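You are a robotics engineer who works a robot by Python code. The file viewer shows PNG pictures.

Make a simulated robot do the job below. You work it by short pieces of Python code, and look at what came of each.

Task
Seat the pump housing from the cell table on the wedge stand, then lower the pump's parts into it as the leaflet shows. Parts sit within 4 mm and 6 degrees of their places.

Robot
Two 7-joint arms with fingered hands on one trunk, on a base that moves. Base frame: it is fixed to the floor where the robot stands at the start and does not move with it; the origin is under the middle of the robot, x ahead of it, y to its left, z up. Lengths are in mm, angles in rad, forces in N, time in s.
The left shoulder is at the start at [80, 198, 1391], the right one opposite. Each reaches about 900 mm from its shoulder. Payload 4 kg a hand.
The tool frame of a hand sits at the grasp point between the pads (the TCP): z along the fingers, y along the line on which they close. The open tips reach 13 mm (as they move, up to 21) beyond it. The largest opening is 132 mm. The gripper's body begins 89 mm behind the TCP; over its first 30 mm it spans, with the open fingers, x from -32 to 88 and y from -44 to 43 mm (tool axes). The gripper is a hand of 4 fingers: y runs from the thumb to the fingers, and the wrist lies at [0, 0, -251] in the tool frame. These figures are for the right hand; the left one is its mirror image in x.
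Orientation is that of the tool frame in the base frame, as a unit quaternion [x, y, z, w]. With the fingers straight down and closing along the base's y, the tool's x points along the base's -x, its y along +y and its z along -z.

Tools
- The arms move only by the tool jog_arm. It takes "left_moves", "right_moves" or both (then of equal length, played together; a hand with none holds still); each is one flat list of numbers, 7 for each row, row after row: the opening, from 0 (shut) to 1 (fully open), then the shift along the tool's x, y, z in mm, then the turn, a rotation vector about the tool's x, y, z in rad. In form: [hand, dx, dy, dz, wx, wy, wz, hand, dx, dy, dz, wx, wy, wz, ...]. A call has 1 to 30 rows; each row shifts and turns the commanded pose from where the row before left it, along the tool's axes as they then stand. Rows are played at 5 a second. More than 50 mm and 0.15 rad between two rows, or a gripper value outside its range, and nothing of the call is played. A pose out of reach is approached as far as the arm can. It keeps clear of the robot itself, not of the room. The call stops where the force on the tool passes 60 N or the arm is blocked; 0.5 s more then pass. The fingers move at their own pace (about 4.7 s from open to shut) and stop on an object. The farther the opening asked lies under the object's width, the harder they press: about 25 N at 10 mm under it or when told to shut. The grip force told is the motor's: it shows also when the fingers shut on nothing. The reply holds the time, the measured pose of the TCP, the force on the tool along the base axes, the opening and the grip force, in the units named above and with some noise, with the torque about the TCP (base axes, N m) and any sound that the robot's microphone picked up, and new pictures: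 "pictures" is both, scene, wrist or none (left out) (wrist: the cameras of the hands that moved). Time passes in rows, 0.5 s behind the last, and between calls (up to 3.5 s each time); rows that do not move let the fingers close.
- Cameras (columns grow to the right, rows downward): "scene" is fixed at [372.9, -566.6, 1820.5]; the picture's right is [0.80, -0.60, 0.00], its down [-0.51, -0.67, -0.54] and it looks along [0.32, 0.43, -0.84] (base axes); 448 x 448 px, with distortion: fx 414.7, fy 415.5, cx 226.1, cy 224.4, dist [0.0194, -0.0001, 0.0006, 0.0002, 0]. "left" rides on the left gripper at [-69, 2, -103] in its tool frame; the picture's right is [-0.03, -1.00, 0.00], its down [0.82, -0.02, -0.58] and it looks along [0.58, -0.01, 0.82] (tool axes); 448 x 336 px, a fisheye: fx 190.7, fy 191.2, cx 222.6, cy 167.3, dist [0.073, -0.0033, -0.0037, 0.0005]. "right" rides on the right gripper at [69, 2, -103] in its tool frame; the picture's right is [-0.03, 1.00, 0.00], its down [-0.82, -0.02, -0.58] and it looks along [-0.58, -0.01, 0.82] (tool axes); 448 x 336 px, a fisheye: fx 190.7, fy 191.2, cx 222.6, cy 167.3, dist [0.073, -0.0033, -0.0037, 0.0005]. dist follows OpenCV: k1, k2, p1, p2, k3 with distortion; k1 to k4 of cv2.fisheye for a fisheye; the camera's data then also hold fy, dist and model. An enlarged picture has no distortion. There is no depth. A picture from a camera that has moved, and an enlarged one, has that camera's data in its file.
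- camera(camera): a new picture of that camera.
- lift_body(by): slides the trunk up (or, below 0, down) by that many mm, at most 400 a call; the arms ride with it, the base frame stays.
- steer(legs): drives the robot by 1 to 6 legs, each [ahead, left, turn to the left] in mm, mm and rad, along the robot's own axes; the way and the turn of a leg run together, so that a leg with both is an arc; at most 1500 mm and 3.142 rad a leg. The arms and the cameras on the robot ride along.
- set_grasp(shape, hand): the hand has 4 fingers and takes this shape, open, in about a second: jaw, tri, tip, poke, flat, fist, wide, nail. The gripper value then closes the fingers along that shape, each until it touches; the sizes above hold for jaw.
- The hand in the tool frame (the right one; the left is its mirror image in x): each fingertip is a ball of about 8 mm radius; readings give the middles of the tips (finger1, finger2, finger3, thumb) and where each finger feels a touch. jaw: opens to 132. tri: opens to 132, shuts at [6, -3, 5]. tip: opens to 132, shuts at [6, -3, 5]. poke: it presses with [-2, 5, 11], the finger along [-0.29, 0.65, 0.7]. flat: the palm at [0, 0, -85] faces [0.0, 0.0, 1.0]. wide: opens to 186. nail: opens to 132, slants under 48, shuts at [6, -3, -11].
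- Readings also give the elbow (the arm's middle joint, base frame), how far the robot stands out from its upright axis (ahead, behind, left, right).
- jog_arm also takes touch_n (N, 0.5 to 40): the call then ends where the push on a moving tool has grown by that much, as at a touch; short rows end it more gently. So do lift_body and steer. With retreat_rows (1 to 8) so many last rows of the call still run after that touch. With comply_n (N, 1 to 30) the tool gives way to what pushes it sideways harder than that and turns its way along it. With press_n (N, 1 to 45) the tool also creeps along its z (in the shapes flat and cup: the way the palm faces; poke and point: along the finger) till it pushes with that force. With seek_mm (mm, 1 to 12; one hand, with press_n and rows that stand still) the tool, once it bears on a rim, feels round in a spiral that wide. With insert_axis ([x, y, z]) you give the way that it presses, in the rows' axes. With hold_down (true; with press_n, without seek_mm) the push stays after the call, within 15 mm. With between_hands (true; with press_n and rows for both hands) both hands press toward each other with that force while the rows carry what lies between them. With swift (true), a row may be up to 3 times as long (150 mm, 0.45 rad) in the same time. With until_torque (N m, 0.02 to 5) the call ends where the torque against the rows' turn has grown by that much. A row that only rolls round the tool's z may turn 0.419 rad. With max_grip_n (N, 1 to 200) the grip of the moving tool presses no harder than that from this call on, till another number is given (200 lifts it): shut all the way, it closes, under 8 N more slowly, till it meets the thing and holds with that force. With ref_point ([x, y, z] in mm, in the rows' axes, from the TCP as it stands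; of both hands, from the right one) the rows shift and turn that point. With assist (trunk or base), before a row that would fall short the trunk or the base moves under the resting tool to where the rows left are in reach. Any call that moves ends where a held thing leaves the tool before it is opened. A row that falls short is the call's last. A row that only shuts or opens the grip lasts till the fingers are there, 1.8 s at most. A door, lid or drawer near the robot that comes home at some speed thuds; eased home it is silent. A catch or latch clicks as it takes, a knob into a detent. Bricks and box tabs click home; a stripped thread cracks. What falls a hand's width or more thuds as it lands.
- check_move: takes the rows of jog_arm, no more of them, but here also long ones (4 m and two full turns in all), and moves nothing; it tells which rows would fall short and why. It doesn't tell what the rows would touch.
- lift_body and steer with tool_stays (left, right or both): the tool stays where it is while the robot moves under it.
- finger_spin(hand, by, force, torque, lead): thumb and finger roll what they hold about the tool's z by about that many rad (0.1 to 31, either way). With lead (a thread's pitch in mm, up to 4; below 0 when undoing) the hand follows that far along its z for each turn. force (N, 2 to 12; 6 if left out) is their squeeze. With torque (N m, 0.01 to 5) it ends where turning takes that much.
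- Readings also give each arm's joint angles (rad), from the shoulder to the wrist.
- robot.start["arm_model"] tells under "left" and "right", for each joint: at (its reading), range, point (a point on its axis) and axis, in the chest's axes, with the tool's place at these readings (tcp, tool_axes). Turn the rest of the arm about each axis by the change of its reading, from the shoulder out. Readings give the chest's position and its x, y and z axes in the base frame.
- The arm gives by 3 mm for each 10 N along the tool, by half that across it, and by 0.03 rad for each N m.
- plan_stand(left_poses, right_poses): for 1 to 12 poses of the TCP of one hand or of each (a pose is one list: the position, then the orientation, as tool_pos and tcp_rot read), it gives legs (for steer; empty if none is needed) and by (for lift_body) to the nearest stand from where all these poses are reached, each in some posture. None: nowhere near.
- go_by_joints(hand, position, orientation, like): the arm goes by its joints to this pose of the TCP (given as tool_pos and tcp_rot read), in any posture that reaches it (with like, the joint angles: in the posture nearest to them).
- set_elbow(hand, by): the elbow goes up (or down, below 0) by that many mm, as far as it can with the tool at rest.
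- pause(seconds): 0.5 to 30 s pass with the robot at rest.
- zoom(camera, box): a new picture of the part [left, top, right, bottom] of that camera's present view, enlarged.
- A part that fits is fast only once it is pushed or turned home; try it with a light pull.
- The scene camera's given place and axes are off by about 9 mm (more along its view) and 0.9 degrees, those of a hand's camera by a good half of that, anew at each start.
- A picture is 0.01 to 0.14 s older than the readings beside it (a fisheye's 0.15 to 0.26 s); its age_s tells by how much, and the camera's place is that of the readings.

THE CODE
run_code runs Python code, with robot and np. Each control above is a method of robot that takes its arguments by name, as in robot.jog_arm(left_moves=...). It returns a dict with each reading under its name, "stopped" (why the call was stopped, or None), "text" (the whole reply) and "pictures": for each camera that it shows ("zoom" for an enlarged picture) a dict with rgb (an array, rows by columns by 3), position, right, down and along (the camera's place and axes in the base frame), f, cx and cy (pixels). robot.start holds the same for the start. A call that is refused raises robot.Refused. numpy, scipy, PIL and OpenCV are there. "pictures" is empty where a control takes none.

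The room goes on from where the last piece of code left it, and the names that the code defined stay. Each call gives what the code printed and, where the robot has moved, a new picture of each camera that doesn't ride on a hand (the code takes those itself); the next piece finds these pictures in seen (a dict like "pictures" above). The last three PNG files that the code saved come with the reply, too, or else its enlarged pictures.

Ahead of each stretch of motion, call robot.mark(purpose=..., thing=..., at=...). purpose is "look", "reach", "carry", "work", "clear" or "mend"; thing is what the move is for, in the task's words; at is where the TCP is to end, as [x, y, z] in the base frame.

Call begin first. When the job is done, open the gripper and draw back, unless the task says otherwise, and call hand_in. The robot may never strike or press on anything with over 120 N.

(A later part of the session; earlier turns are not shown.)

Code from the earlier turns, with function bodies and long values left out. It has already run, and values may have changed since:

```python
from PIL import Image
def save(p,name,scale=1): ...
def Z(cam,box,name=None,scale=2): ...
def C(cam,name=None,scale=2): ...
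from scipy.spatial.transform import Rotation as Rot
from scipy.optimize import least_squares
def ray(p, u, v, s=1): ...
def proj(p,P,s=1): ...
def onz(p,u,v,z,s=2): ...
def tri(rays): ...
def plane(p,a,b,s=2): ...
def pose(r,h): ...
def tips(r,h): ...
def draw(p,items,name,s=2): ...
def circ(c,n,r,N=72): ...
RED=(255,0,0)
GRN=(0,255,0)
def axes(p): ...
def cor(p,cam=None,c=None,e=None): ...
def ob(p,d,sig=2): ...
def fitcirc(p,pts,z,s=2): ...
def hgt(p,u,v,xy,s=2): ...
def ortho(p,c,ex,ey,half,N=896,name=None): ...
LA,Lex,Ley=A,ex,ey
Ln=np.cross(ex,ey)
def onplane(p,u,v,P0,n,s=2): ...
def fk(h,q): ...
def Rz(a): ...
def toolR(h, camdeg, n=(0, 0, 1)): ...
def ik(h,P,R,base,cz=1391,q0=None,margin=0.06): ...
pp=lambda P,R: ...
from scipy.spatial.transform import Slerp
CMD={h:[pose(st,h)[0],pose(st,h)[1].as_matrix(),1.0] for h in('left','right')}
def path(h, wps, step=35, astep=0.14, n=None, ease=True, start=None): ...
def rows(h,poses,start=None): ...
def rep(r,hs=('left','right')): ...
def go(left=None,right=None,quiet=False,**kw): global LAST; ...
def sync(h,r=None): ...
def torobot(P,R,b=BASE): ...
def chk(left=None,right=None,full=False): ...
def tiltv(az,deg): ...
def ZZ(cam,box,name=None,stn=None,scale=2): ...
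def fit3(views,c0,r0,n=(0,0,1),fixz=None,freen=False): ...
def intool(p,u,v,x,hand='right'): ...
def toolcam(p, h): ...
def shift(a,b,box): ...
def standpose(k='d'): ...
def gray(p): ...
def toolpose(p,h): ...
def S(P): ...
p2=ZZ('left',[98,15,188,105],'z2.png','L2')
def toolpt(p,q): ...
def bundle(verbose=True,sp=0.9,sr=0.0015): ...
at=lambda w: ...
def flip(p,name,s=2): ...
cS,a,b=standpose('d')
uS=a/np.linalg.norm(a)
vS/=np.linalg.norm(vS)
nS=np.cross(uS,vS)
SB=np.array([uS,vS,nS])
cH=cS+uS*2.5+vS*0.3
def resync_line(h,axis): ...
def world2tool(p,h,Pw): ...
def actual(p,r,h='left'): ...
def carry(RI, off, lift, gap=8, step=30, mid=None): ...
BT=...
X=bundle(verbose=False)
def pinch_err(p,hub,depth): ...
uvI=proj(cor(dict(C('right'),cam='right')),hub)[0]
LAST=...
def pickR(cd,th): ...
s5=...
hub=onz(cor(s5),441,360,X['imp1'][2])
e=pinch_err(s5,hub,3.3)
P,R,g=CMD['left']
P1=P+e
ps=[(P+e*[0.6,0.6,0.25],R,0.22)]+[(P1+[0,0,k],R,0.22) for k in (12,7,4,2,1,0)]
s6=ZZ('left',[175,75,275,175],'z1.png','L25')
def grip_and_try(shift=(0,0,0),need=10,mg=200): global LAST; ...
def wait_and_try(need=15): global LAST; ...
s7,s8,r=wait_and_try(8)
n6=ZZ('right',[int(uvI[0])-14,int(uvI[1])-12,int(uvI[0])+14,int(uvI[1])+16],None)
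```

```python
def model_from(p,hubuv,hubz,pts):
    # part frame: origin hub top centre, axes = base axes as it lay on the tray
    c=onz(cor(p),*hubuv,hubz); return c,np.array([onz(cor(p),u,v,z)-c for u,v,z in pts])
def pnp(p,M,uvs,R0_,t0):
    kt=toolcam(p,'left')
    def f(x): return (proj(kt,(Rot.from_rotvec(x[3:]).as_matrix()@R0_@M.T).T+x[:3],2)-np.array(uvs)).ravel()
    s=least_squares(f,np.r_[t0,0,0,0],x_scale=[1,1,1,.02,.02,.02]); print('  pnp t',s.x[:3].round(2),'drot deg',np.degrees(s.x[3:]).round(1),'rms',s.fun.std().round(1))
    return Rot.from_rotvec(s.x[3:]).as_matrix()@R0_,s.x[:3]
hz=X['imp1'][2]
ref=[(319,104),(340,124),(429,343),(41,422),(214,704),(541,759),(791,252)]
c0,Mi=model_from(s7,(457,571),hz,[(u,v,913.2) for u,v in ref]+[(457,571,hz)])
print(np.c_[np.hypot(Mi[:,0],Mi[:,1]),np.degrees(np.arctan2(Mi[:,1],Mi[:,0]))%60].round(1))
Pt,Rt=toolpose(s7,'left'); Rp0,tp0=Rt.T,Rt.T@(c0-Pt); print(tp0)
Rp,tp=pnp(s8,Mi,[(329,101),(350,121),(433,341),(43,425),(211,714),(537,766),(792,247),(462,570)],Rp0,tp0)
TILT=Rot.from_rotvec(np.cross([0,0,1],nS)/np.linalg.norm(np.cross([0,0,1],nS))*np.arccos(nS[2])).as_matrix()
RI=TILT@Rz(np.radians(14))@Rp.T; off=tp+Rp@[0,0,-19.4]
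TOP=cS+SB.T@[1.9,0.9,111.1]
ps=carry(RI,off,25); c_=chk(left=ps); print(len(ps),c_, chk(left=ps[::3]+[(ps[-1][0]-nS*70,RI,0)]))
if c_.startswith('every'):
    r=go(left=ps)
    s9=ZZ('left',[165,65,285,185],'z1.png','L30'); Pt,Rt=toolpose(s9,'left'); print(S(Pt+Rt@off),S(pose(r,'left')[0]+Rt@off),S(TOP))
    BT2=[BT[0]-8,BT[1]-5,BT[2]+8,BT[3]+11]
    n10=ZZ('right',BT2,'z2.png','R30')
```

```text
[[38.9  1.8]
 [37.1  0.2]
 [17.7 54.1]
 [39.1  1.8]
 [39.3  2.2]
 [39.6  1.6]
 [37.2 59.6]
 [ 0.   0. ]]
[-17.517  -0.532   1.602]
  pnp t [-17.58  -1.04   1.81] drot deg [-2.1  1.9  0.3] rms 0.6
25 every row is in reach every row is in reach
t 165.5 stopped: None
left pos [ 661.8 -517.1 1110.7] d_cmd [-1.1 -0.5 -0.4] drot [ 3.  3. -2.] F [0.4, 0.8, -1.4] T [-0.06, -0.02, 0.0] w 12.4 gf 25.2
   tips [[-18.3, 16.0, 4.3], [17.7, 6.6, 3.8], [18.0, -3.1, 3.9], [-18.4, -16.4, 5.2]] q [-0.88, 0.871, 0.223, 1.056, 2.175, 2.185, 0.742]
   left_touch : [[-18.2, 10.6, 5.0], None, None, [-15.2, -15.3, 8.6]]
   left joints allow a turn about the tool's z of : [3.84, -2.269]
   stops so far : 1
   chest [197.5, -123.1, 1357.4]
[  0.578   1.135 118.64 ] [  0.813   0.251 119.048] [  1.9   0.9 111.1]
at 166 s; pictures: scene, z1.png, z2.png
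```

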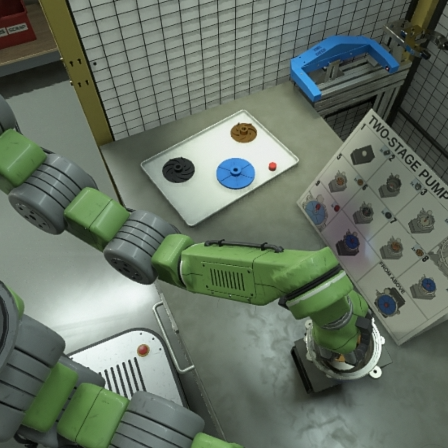

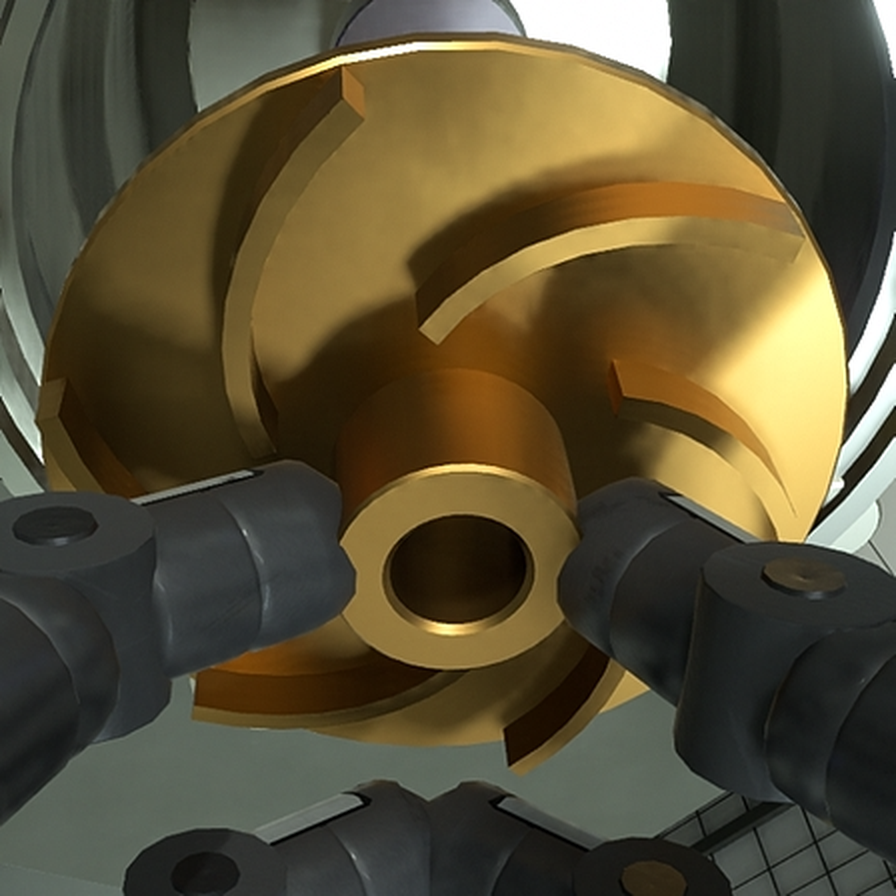

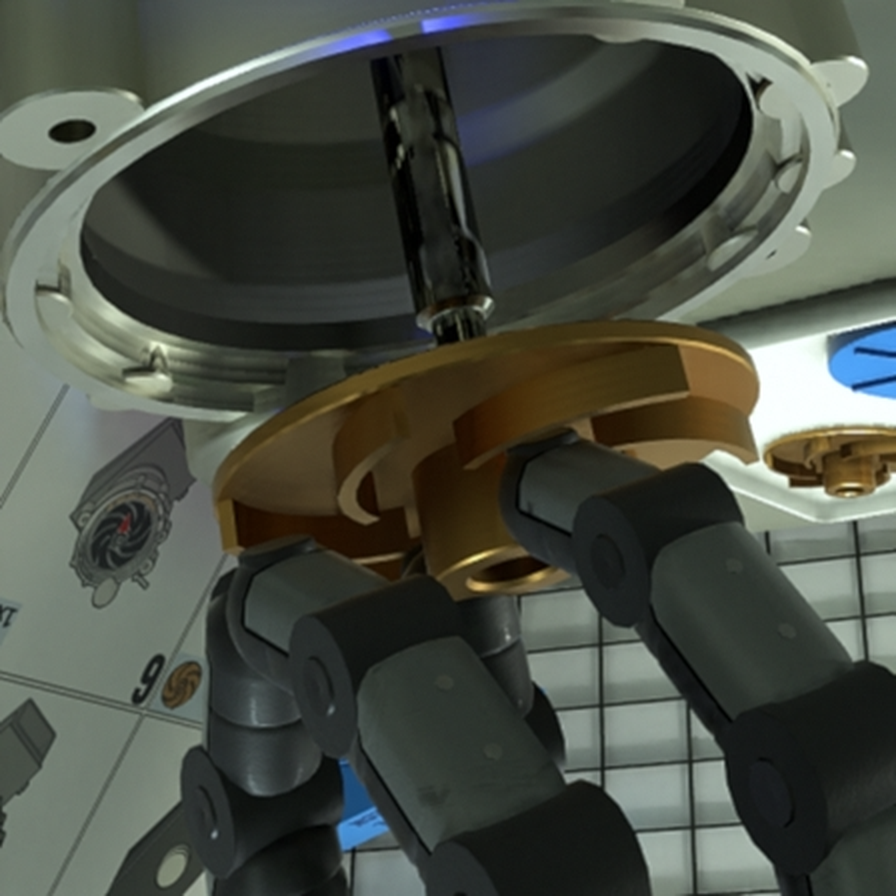

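```python
Rp,tp=pnp(s9,Mi,[(344,98),(365,119),(437,344),(35,417),(192,717),(519,773),(792,260),(458,574)],Rp,tp)
s10=ZZ('left',[110,0,340,200],'z1.png','L30')
Pt,Rt=toolpose(s9,'left'); hubw=Pt+Rt@tp; ax=Rt@Rp[:,2]; print('hub',S(hubw),'bottom',S(hubw-ax*19.4),'axis',np.degrees(SB@ax)[:2],'yaw',np.degrees(Rot.from_matrix(TILT.T@Rt@Rp).as_rotvec()))
draw(cor(n10),[('line',circ(hubw,ax,7.1),GRN),('line',circ(hubw-ax*16.3,ax,39.8),GRN),('line',circ(TOP-nS*11.8,nS,6),RED),('pt',X['lug1s'],RED)],'z2.png')
draw(cor(s10),[('pt',X['lug0s'],RED),('pt',X['lug1s'],RED),('pt',X['d0'],RED),('line',circ(cH+nS*86,nS,65.3),RED)],'z1.png')
print(proj(cor(s10),[X['lug0s'],X['d0']],2),proj(cor(n10),[TOP-nS*11.8,X['lug1s'],hubw],2))
```

```text
pnp t [-17.42  -0.73   1.42] drot deg [-2.   0.8  2.2] rms 0.7
hub [  0.492   0.767 138.439] bottom [  0.225   0.328 119.046] axis [0.789 1.296] yaw [-0.874  1.243 11.248]
[[661.326 312.317]
 [371.068  57.013]] [[449.27  315.871]
 [ 67.174 136.772]
 [509.659 572.276]]
at 166 s; pictures: z2.png, z1.png
```

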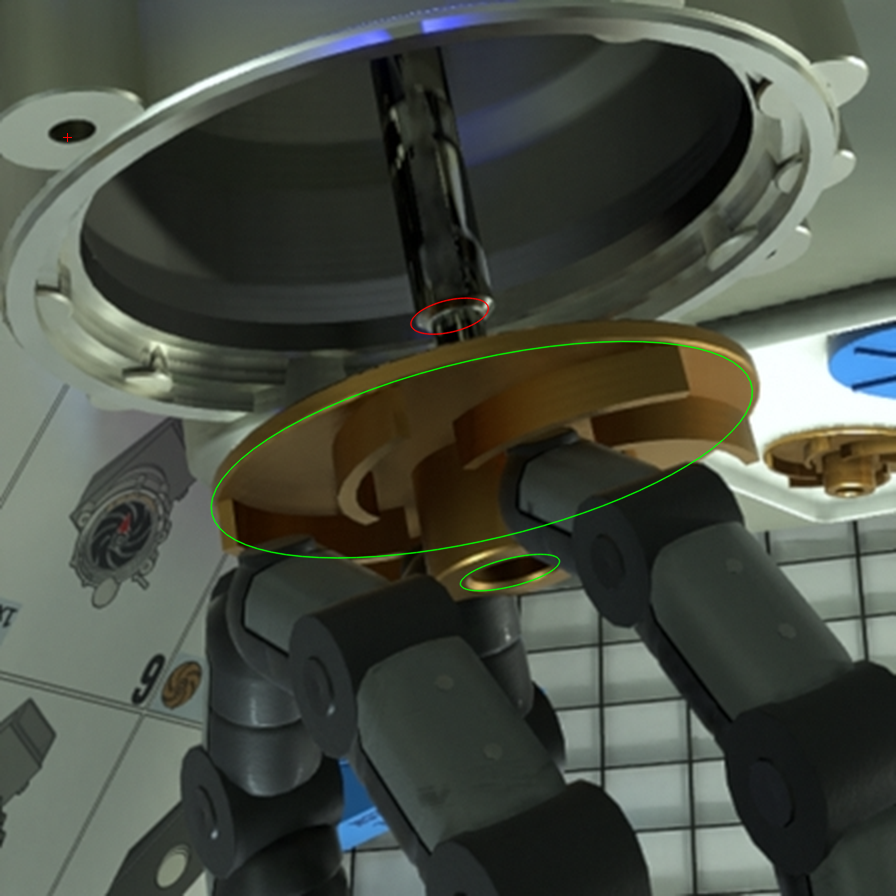

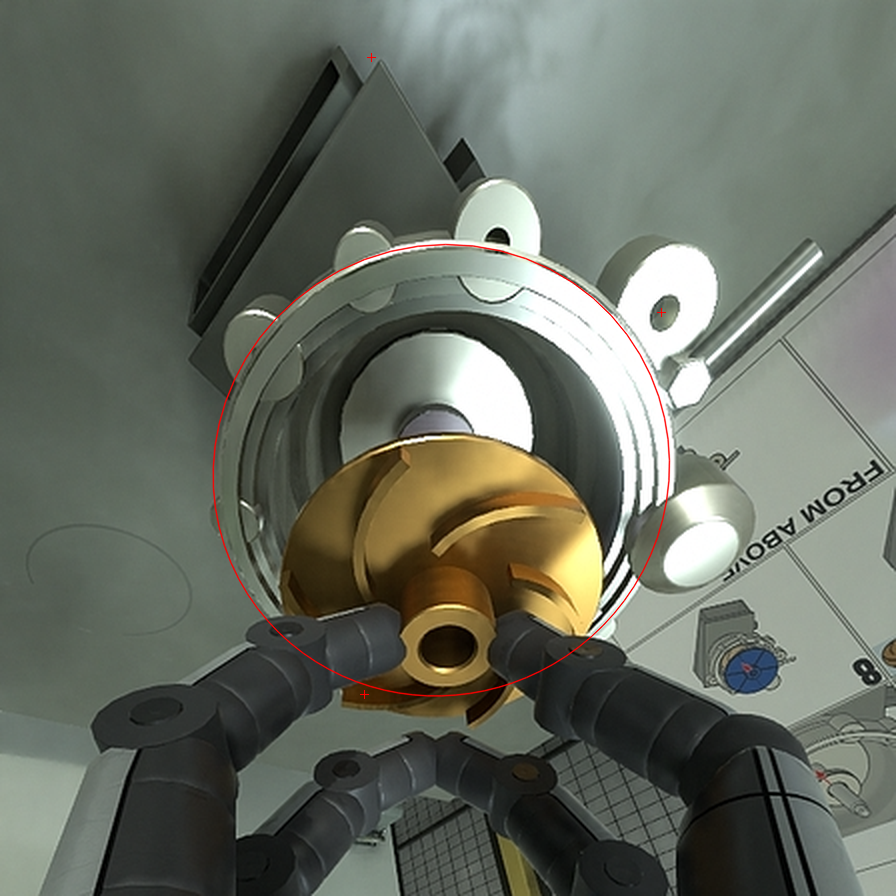

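```python
def thread(du,dv,ax,tp,depth,gap=8,yaw=0.0,tn=4):
    P,R,g=CMD['left']; c=np.cross(ax,nS); dR=Rot.from_rotvec(c+nS*np.radians(yaw)).as_matrix()
    piv=P+R@tp-nS*10; R1=dR@R; P1=piv+dR@(P-piv)+uS*du+vS*dv
    ks=[2,gap-2,gap+2,gap+6,gap+9,gap+11,gap+13,gap+16]; k=ks[-1]
    while k<depth-5: k+=5; ks.append(k)
    ks=[k for k in ks if k<depth]+[depth]
    return go(left=[(P1-nS*k,R1,g) for k in ks],touch_n=tn)
r=thread(1.8,1.3,ax,tp,66,yaw=2.0)
s11=ZZ('left',[110,0,340,230],'z1.png','L31'); Pt,Rt=toolpose(s11,'left'); print(S(Pt+Rt@tp),S(pose(r,'left')[0]+Rt@tp))
n8=ZZ('right',[155,165,265,275],None,'R31'); flip(n8,'z2.png')
```

```text
t 169.4 stopped: None
left pos [ 677.5 -519.4 1046. ] d_cmd [-1.8  1.1 -1.1] drot [ 2. -0. -0.] F [-0.2, -0.8, -1.5] T [-0.03, -0.01, -0.01] w 12.8 gf 24.9
   tips [[-18.3, 16.0, 4.3], [17.7, 6.6, 3.8], [18.0, -3.1, 3.9], [-18.4, -16.4, 3.9]] q [-0.869, 0.864, 0.113, 1.012, 2.281, 1.95, 0.923]
   left_touch : [[-18.2, 13.2, 5.0], None, None, [-15.8, -15.9, 9.5]]
   left joints allow a turn about the tool's z of : [4.014, -2.094]
   stops so far : 1
   chest [197.6, -123.4, 1357.4]
[ 3.011  3.458 72.488] [ 1.181  2.22  72.331]
at 169 s; pictures: scene, z1.png, z2.png
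```

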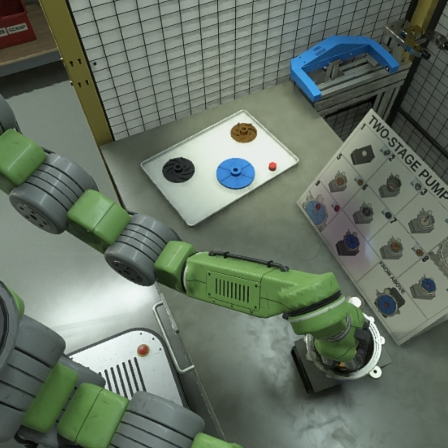

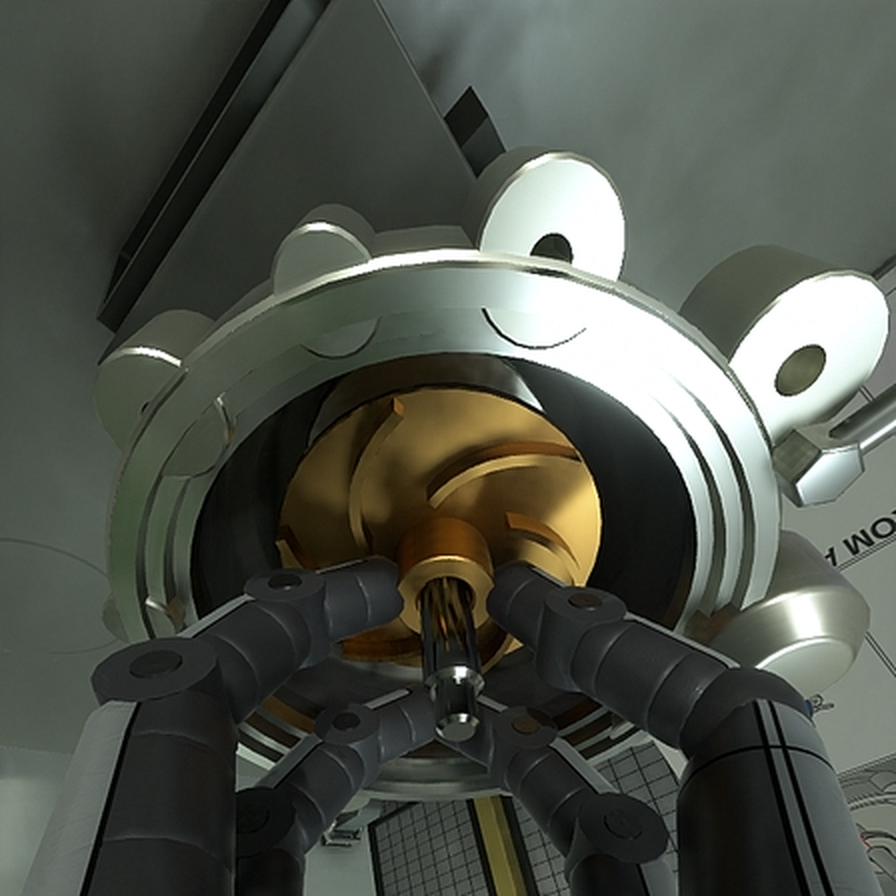

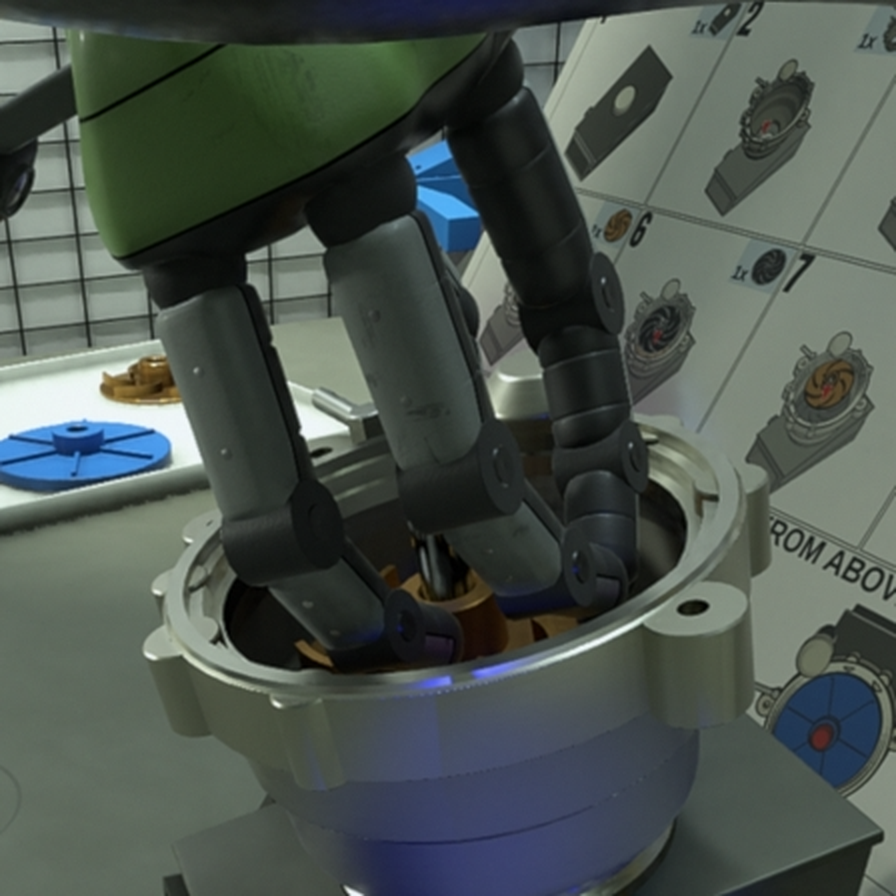

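```python
def release(thing,op=0.21,up=72,pre=0.0):
    P,R,g=CMD['left']
    robot.mark(purpose='clear',thing=thing,at=list(map(float,P+nS*up)))
    r=go(left=([(P+nS*pre,R,g)] if pre else [])+[(P+nS*pre,R,op)]*2)
    if r['left_grip_force']<1 and r['left_gripper_width']>op*132-5:
        ks=[pre+4,pre+12]+list(np.linspace(pre+12,up,4)[1:])
        r=go(left=[(P+nS*k,R,op) for k in ks])
    return r
r=release('first bronze impeller')
s12=ZZ('left',[110,0,340,200],'z1.png','L32')
f10=ZZ('scene',[300,305,390,395],'z2.png')
z6=ZZ('scene',[349,195,381,227]); im=ortho(z6,onplane(z6,448,448,LA,Ln)+Lex*3+Ley*3,Lex,Ley,22)
Image.fromarray((255*(im/255.)**0.55).astype(np.uint8)).save('z3.png')
```

```text
t 171.3 stopped: None
left pos [ 677.3 -519.1 1046.2] d_cmd [-2.   1.4 -0.9] drot [ 2. -0. -0.] F [0.6, 0.7, 0.2] T [0.01, 0.01, -0.01] w 28.0 gf 0.0
   tips [[-17.5, 22.4, 6.1], [18.3, 21.1, 5.0], [18.3, -20.5, 5.5], [-17.7, -22.3, 4.5]] q [-0.869, 0.866, 0.112, 1.011, 2.281, 1.95, 0.925]
   left_mean force : [0.18, 0.14, -0.5]
   left_touch : [None, [21.7, 44.0, -7.6], None, None]
   right_mean force : [0.18, -0.03, -0.11]
   left joints allow a turn about the tool's z of : [4.014, -2.094]
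   stops so far : 1
   chest [197.6, -122.7, 1357.4]
t 172.8 stopped: None
left pos [ 661.8 -516.1 1115.5] d_cmd [-2.2 -0.5 -1.8] drot [ 2. -2. -2.] F [0.8, 0.1, 0.0] T [-0.02, 0.03, 0.03] w 28.4 gf 0.0
   tips [[-17.5, 22.4, 6.1], [18.5, 21.5, 6.1], [18.3, -20.5, 5.5], [-17.7, -22.3, 4.5]] q [-0.89, 0.876, 0.234, 1.04, 2.131, 2.192, 0.768]
   left joints allow a turn about the tool's z of : [4.014, -2.269]
   stops so far : 1
   chest [197.0, -123.0, 1357.4]
at 173 s; pictures: scene, z1.png, z2.png, z3.png
```

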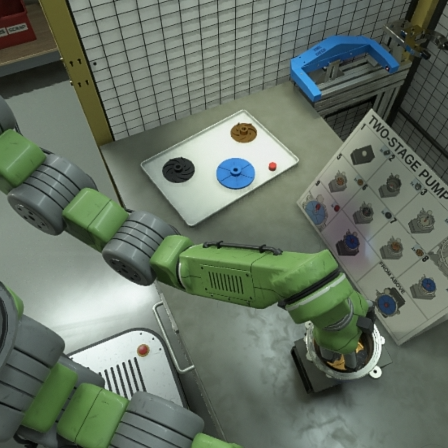

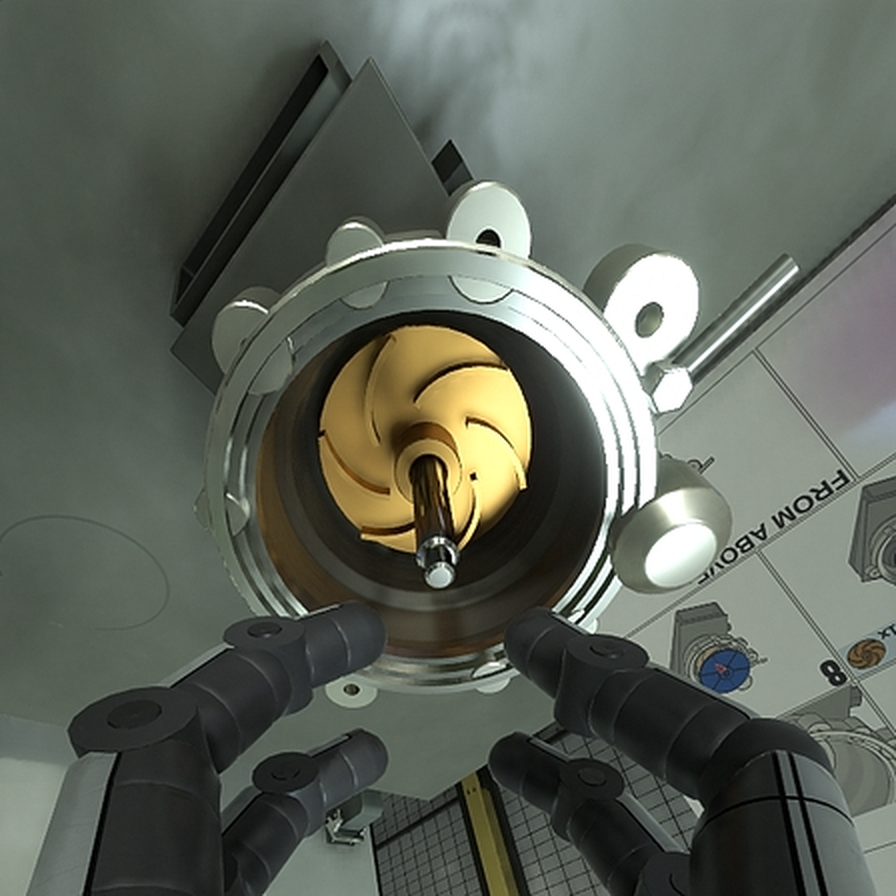

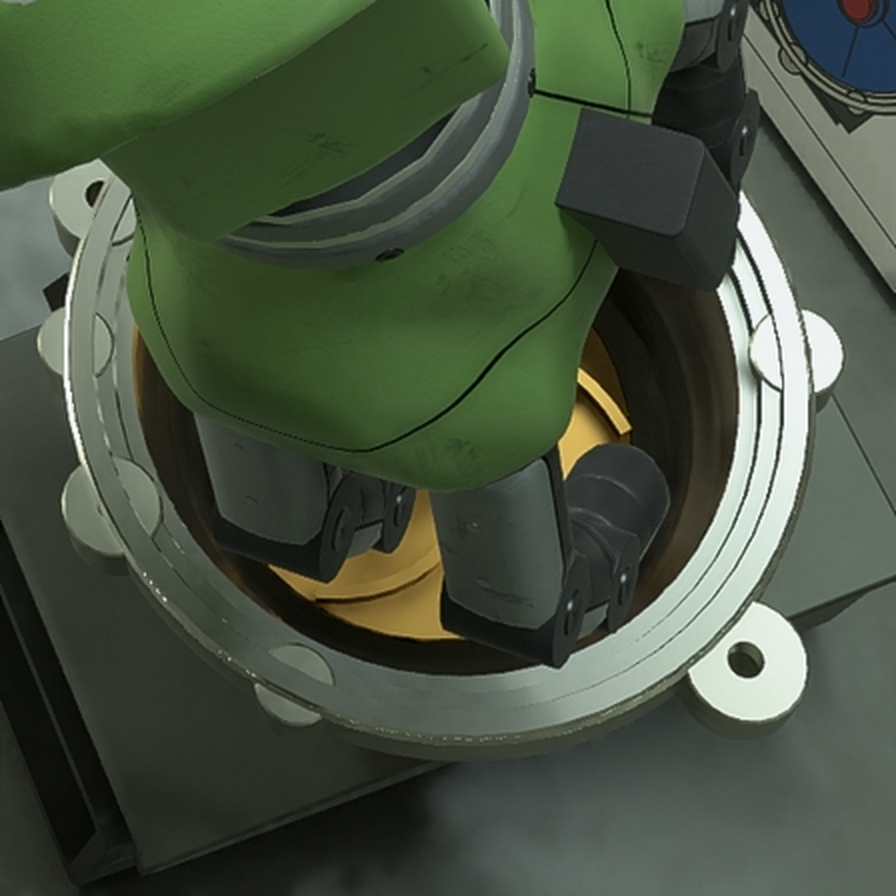

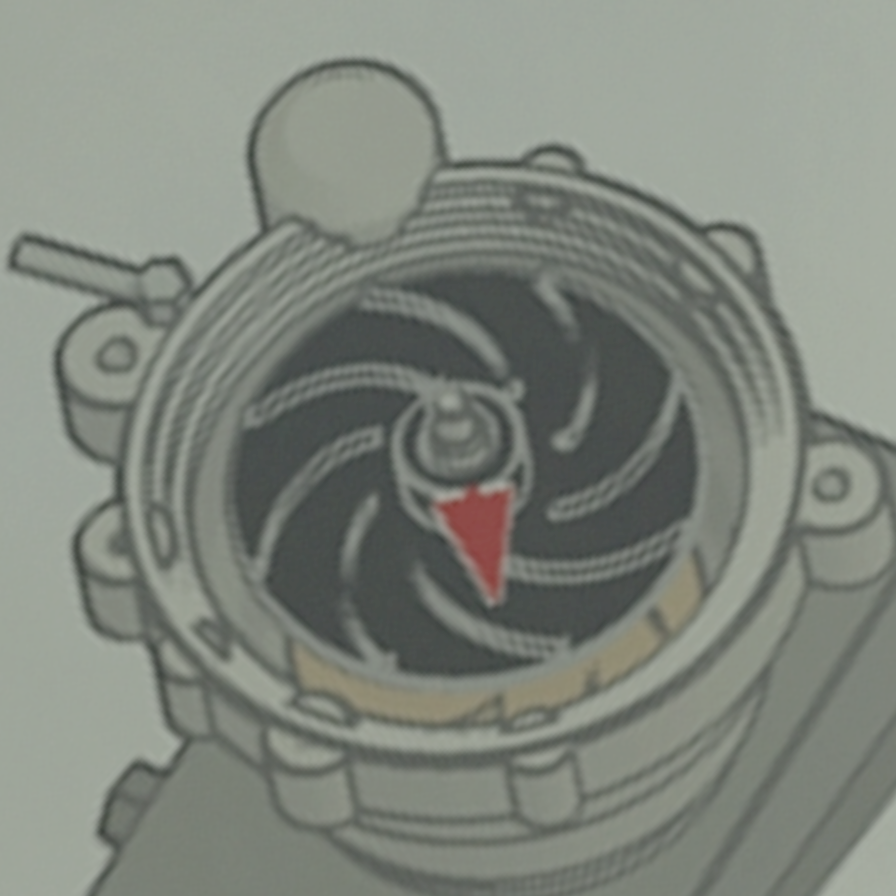

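```python
s13=ZZ('left',[180,55,265,140],'z3.png','L32')
inner=[(445,425),(537,440),(612,525),(622,622),(573,682),(493,675),(412,600),(392,495)]
print([ (round(float(np.linalg.norm((onz(cor(p2),*uv_,912.6)-X['black'])[:2])),1),round(float(np.degrees(np.arctan2(*(onz(cor(p2),*uv_,912.6)-X['black'])[1::-1]))%45),1)) for uv_ in inner])
PP=np.array([-18.5,-0.5,-10.8])
P,R,g=CMD['left']
for cd in (105,120,135):
    Rk=pickR(cd,15); G=X['black']-Rk@PP; sl=Slerp([0,1],Rot.from_matrix([R,Rk]))
    ps=path('left',[(P+[15,140,-5],sl(0.15).as_matrix(),0.26),(np.array([725,-130,1020.]),sl(0.55).as_matrix(),0.26),(G+[5,-25,48],Rk,0.26),(G+[0,0,26],Rk,0.26)],step=38)
    print(cd,len(ps),chk(left=ps+[(G,Rk,0.25)]))
```

```text
[(18.9, 33.9), (19.4, 35.0), (20.2, 36.2), (20.0, 39.9), (19.6, 42.4), (18.6, 44.5), (18.4, 39.6), (18.2, 36.3)]
105 19 every row is in reach
120 19 every row is in reach
135 19 every row is in reach
at 173 s; pictures: scene, z3.png
```

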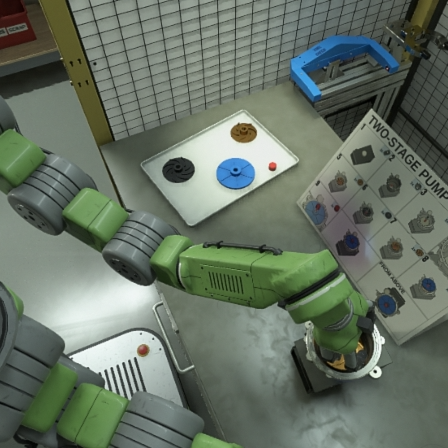

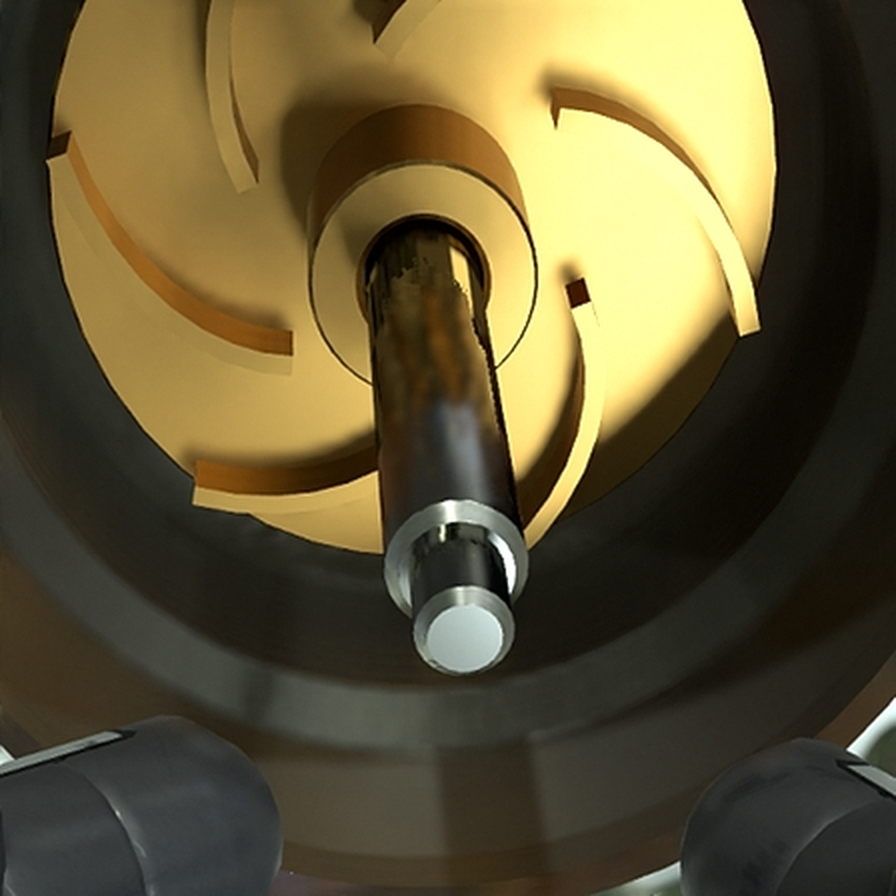

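```python
Rk=pickR(109.5,15); G=X['black']-Rk@PP; sl=Slerp([0,1],Rot.from_matrix([R,Rk]))
ps=path('left',[(P+[15,140,-5],sl(0.15).as_matrix(),0.25),(np.array([725,-130,1020.]),sl(0.55).as_matrix(),0.25),(G+[5,-25,48],Rk,0.25),(G+[0,0,26],Rk,0.25)],step=38)
ps=[(p,R_,0.25) for p,R_,_ in ps]
robot.mark(purpose='reach',thing='black diffuser',at=list(map(float,G)))
robot.set_grasp(shape='nail',hand='left')
r=go(left=ps)
b5=ZZ('left',[150,60,300,210],'z1.png','L33'); print(toolpose(b5,'left')[0])
zs5=ZZ('scene',[300,300,390,390],'z2.png')
```

```text
t 178.4 stopped: None
left pos [704.  102.7 938.8] d_cmd [ 1.   0.7 -1.3] drot [-0. -1.  2.] F [0.5, 0.6, -1.1] T [-0.03, -0.06, 0.02] w 32.1 gf 0.0
   tips [[-17.4, 24.2, -10.7], [18.5, 24.7, -11.1], [17.7, -23.4, -11.4], [-18.1, -24.9, -9.8]] q [0.515, -0.227, 0.85, 1.412, 2.306, 2.672, -0.948]
   left joints allow a turn about the tool's z of : [2.269, -4.014]
   stops so far : 1
   chest [197.6, -119.1, 1357.0]
[703.852 102.965 938.829]
at 178 s; pictures: scene, z1.png, z2.png
```

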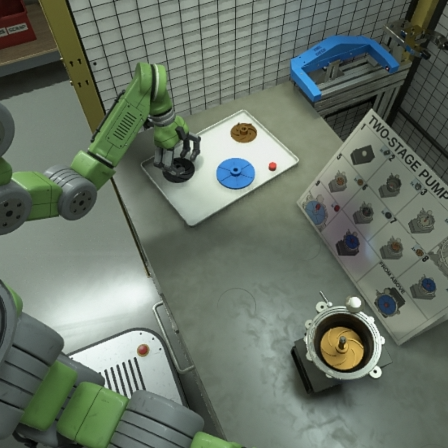

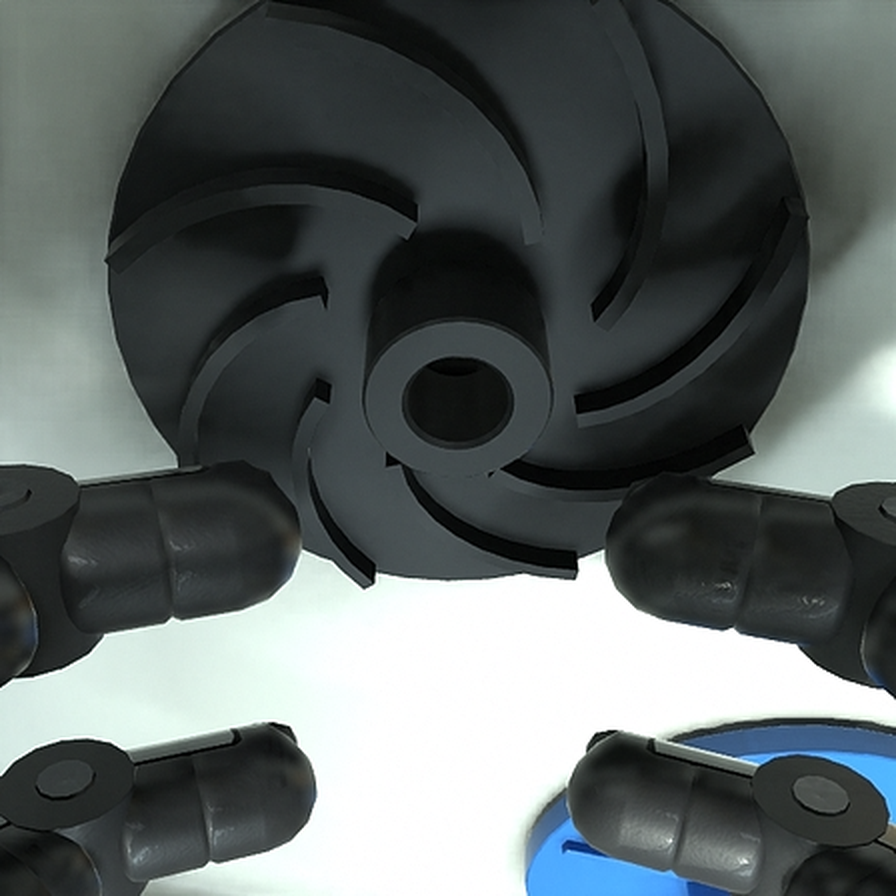

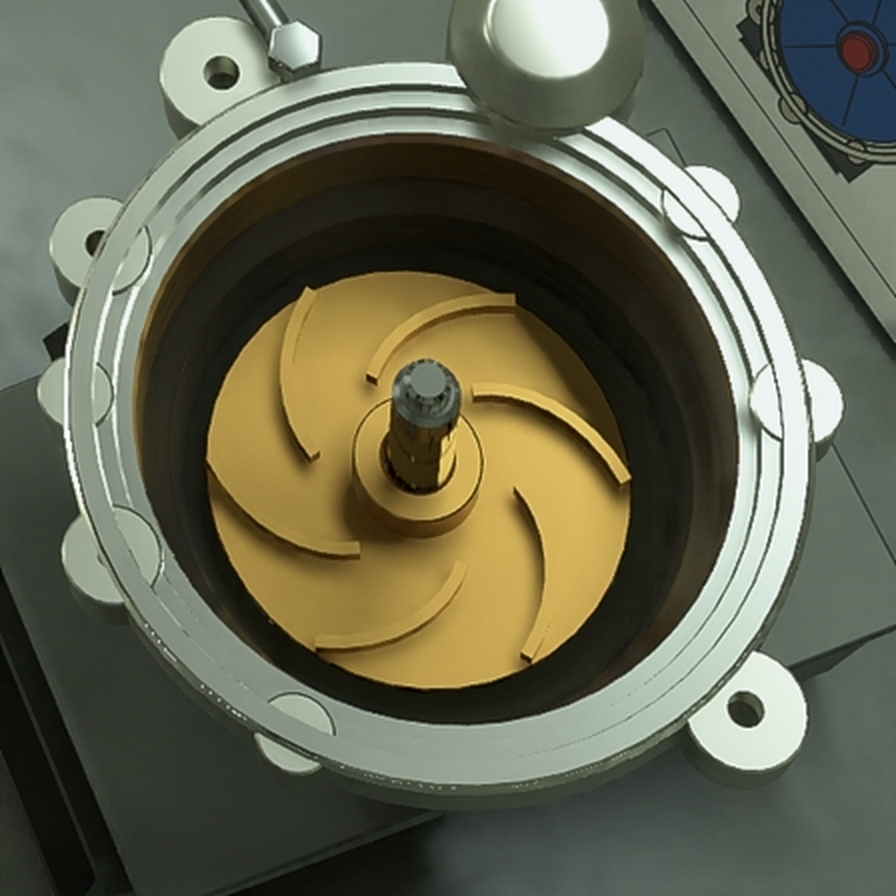

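```python
tt=tri([ray(cor(s13),465,637,2),ray(cor(zs5),427,380,2)]); hh=tri([ray(cor(s13),424,276,2),ray(cor(zs5),418,459,2)]); print('top',S(tt[0]),tt[1],'imp1 hub',S(hh[0]),hh[1], 'top by scene',S(onplane(zs5,427,380,cS+nS*111.1,nS)))
def yawof(p,uvs,w,mod):
    Q=np.array([TILT.T@onplane(p,u,v,cS+nS*w,nS) for u,v in uvs]); Q-=Q.mean(0); return (np.degrees(np.arctan2(Q[:,1],Q[:,0]))%mod).round(1)
print('vane tips',yawof(zs5,[(311,288),(515,299),(625,481),(526,656),(317,643),(211,459)],37,60))
hub=onz(cor(b5),458,402,X['black'][2]); e=pinch_err(b5,hub,0); print(hub,e)
P,R,g=CMD['left']; P1=P+e
ps=[(P+e*[0.6,0.6,0.25],R,0.21)]+[(P1+[0,0,k],R,0.21) for k in (12,7,4,2.5,1.2,0,-1,-2)]
r=go(left=ps,touch_n=3)
b6=ZZ('left',[165,70,285,190],None,'L34'); print(pinch_err(b6,hub,0))
def gam(p,name,g=0.55): Image.fromarray((255*(np.asarray(p['rgb'])/255.)**g).astype(np.uint8)).resize((896,896),Image.LANCZOS).save(name)
gam(b6,'z1.png')
```

```text
top [  1.832   0.998 113.954] [0.5, 0.5] imp1 hub [ 1.481  1.331 46.135] [0.6, 0.6] top by scene [  1.778   1.257 111.1  ]
vane tips [17.2 17.6 17.4 17.4 18.1 18.1]
[697.917 122.499 919.701] [  0.55   -0.084 -24.804]
t 180.8 stopped: None
left pos [702.9 104.  913.8] d_cmd [-0.6  2.   0.5] drot [ 2. -2.  4.] F [1.2, 0.2, 2.8] T [0.03, 0.04, 0.02] w 27.5 gf 0.1
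   tips [[-17.5, 22.9, -10.8], [17.2, 21.4, -11.0], [18.2, -21.9, -11.0], [-18.2, -21.9, -10.3]] q [0.518, -0.199, 0.738, 1.445, 2.396, 2.557, -0.869]
   left_touch : [[-23.2, 22.7, -4.2], None, None, None]
   left joints allow a turn about the tool's z of : [2.269, -4.014]
   stops so far : 1
   chest [197.4, -119.6, 1357.1]
[1.733 0.287 0.916]
at 181 s; pictures: scene, z1.png
```

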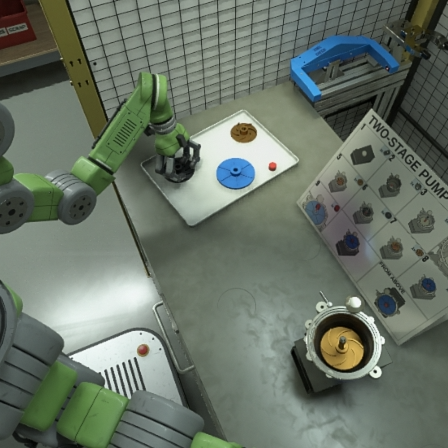

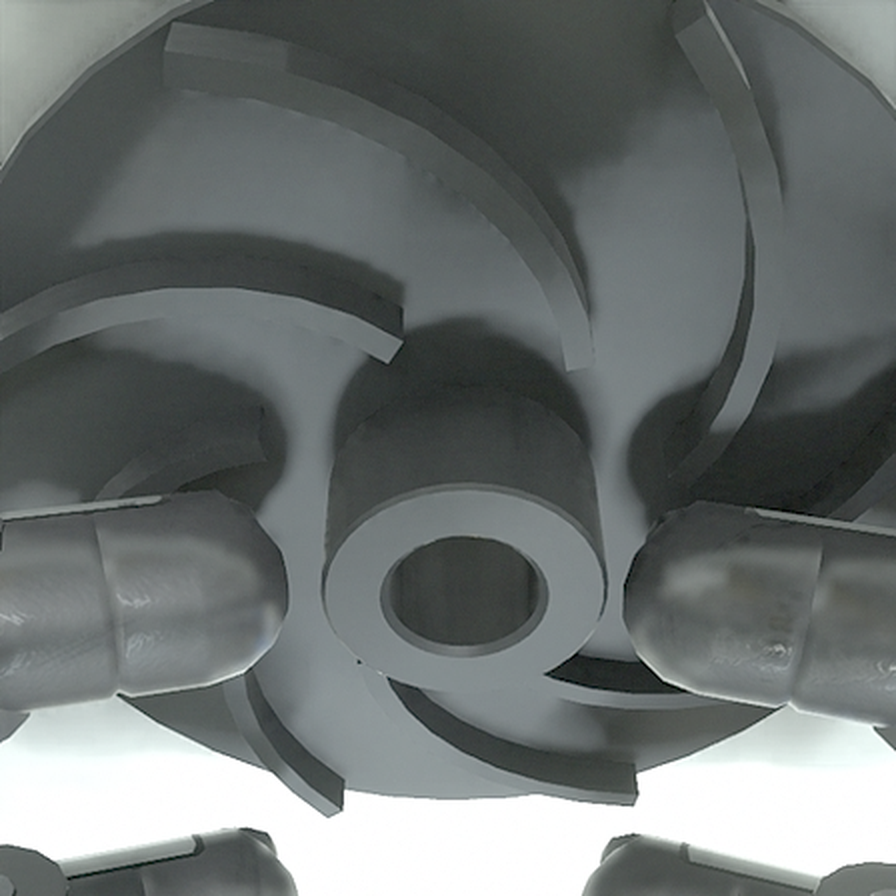

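```python
P,R,g=CMD['left']
r=go(left=[(P,R,0)]*3,max_grip_n=14)
def wait_and_try(need,box=[150,55,300,205],g_=1.0):
    global LAST
    P1,R,g=CMD['left']; r=LAST
    for i in range(3):
        if r['left_grip_force']>need: break
        r=robot.pause(seconds=0.6); LAST=r
    rep(r,['left'])
    a=ZZ('left',box,None,'Lg%d'%int(r['t'])); gam(a,'z1.png',g_)
    if r['left_grip_force']>need*0.6:
        r=go(left=[(P1+[0,0,4],R,0),(P1+[0,0,13],R,0)])
    b=ZZ('left',box,None,'Lh%d'%int(r['t'])); gam(b,'z2.png',g_)
    return a,b,r
robot.mark(purpose='carry',thing='black diffuser',at=list(map(float,cH+nS*72)))
b7,b8,r=wait_and_try(11,g_=0.55)
uvI=proj(cor(dict(C('right'),cam='right')),hub)[0]
n6=ZZ('right',[int(uvI[0])-14,int(uvI[1])-12,int(uvI[0])+14,int(uvI[1])+16],None); flip(n6,'z3.png')
```

```text
t 183.0 stopped: None
left pos [703.1 104.  913.4] d_cmd [-0.4  2.   0.1] drot [ 0. -4.  3.] F [0.7, 0.0, -0.4] T [-0.02, 0.0, -0.01] w 8.2 gf 14.2
   tips [[-18.2, 18.1, -11.1], [17.4, 5.9, -12.3], [17.9, -5.2, -10.7], [-17.9, -15.9, -11.6]] q [0.518, -0.199, 0.737, 1.447, 2.398, 2.555, -0.867]
   left_mean force : [0.01, 0.16, 0.46]
   left_touch : [[-18.5, 12.7, -9.1], None, None, [-19.1, -11.0, -11.1]]
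   right_mean force : [-0.04, -0.09, -0.08]
   left joints allow a turn about the tool's z of : [2.269, -4.014]
   stops so far : 1
   chest [197.7, -119.2, 1357.0]
t 183.0 stopped: None
left pos [703.1 104.  913.4] d_cmd [-0.4  2.   0.1] drot [ 0. -4.  3.] F [0.7, 0.0, -0.4] T [-0.02, 0.0, -0.01] w 8.2 gf 14.2
   tips [[-18.2, 18.1, -11.1], [17.4, 5.9, -12.3], [17.9, -5.2, -10.7], [-17.9, -15.9, -11.6]] q [0.518, -0.199, 0.737, 1.447, 2.398, 2.555, -0.867]
   left_mean force : [0.01, 0.16, 0.46]
   left_touch : [[-18.5, 12.7, -9.1], None, None, [-19.1, -11.0, -11.1]]
   right_mean force : [-0.04, -0.09, -0.08]
   left joints allow a turn about the tool's z of : [2.269, -4.014]
   stops so far : 1
   chest [197.7, -119.2, 1357.0]
t 183.8 stopped: None
left pos [702.3 104.6 927. ] d_cmd [-1.2  2.6  0.7] drot [ 0. -4.  3.] F [0.6, 0.0, -0.5] T [-0.01, -0.03, 0.02] w 8.1 gf 14.0
   tips [[-18.2, 18.1, -11.1], [17.4, 5.9, -12.3], [17.9, -5.2, -10.7], [-17.9, -15.9, -11.6]] q [0.517, -0.213, 0.791, 1.435, 2.353, 2.615, -0.908]
   left_touch : [[-17.5, 12.4, -10.4], None, None, [-19.4, -10.5, -10.2]]
   left joints allow a turn about the tool's z of : [2.269, -4.014]
   stops so far : 1
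   chest [197.5, -119.3, 1357.0]
at 184 s; pictures: scene, z1.png, z2.png, z3.png
```

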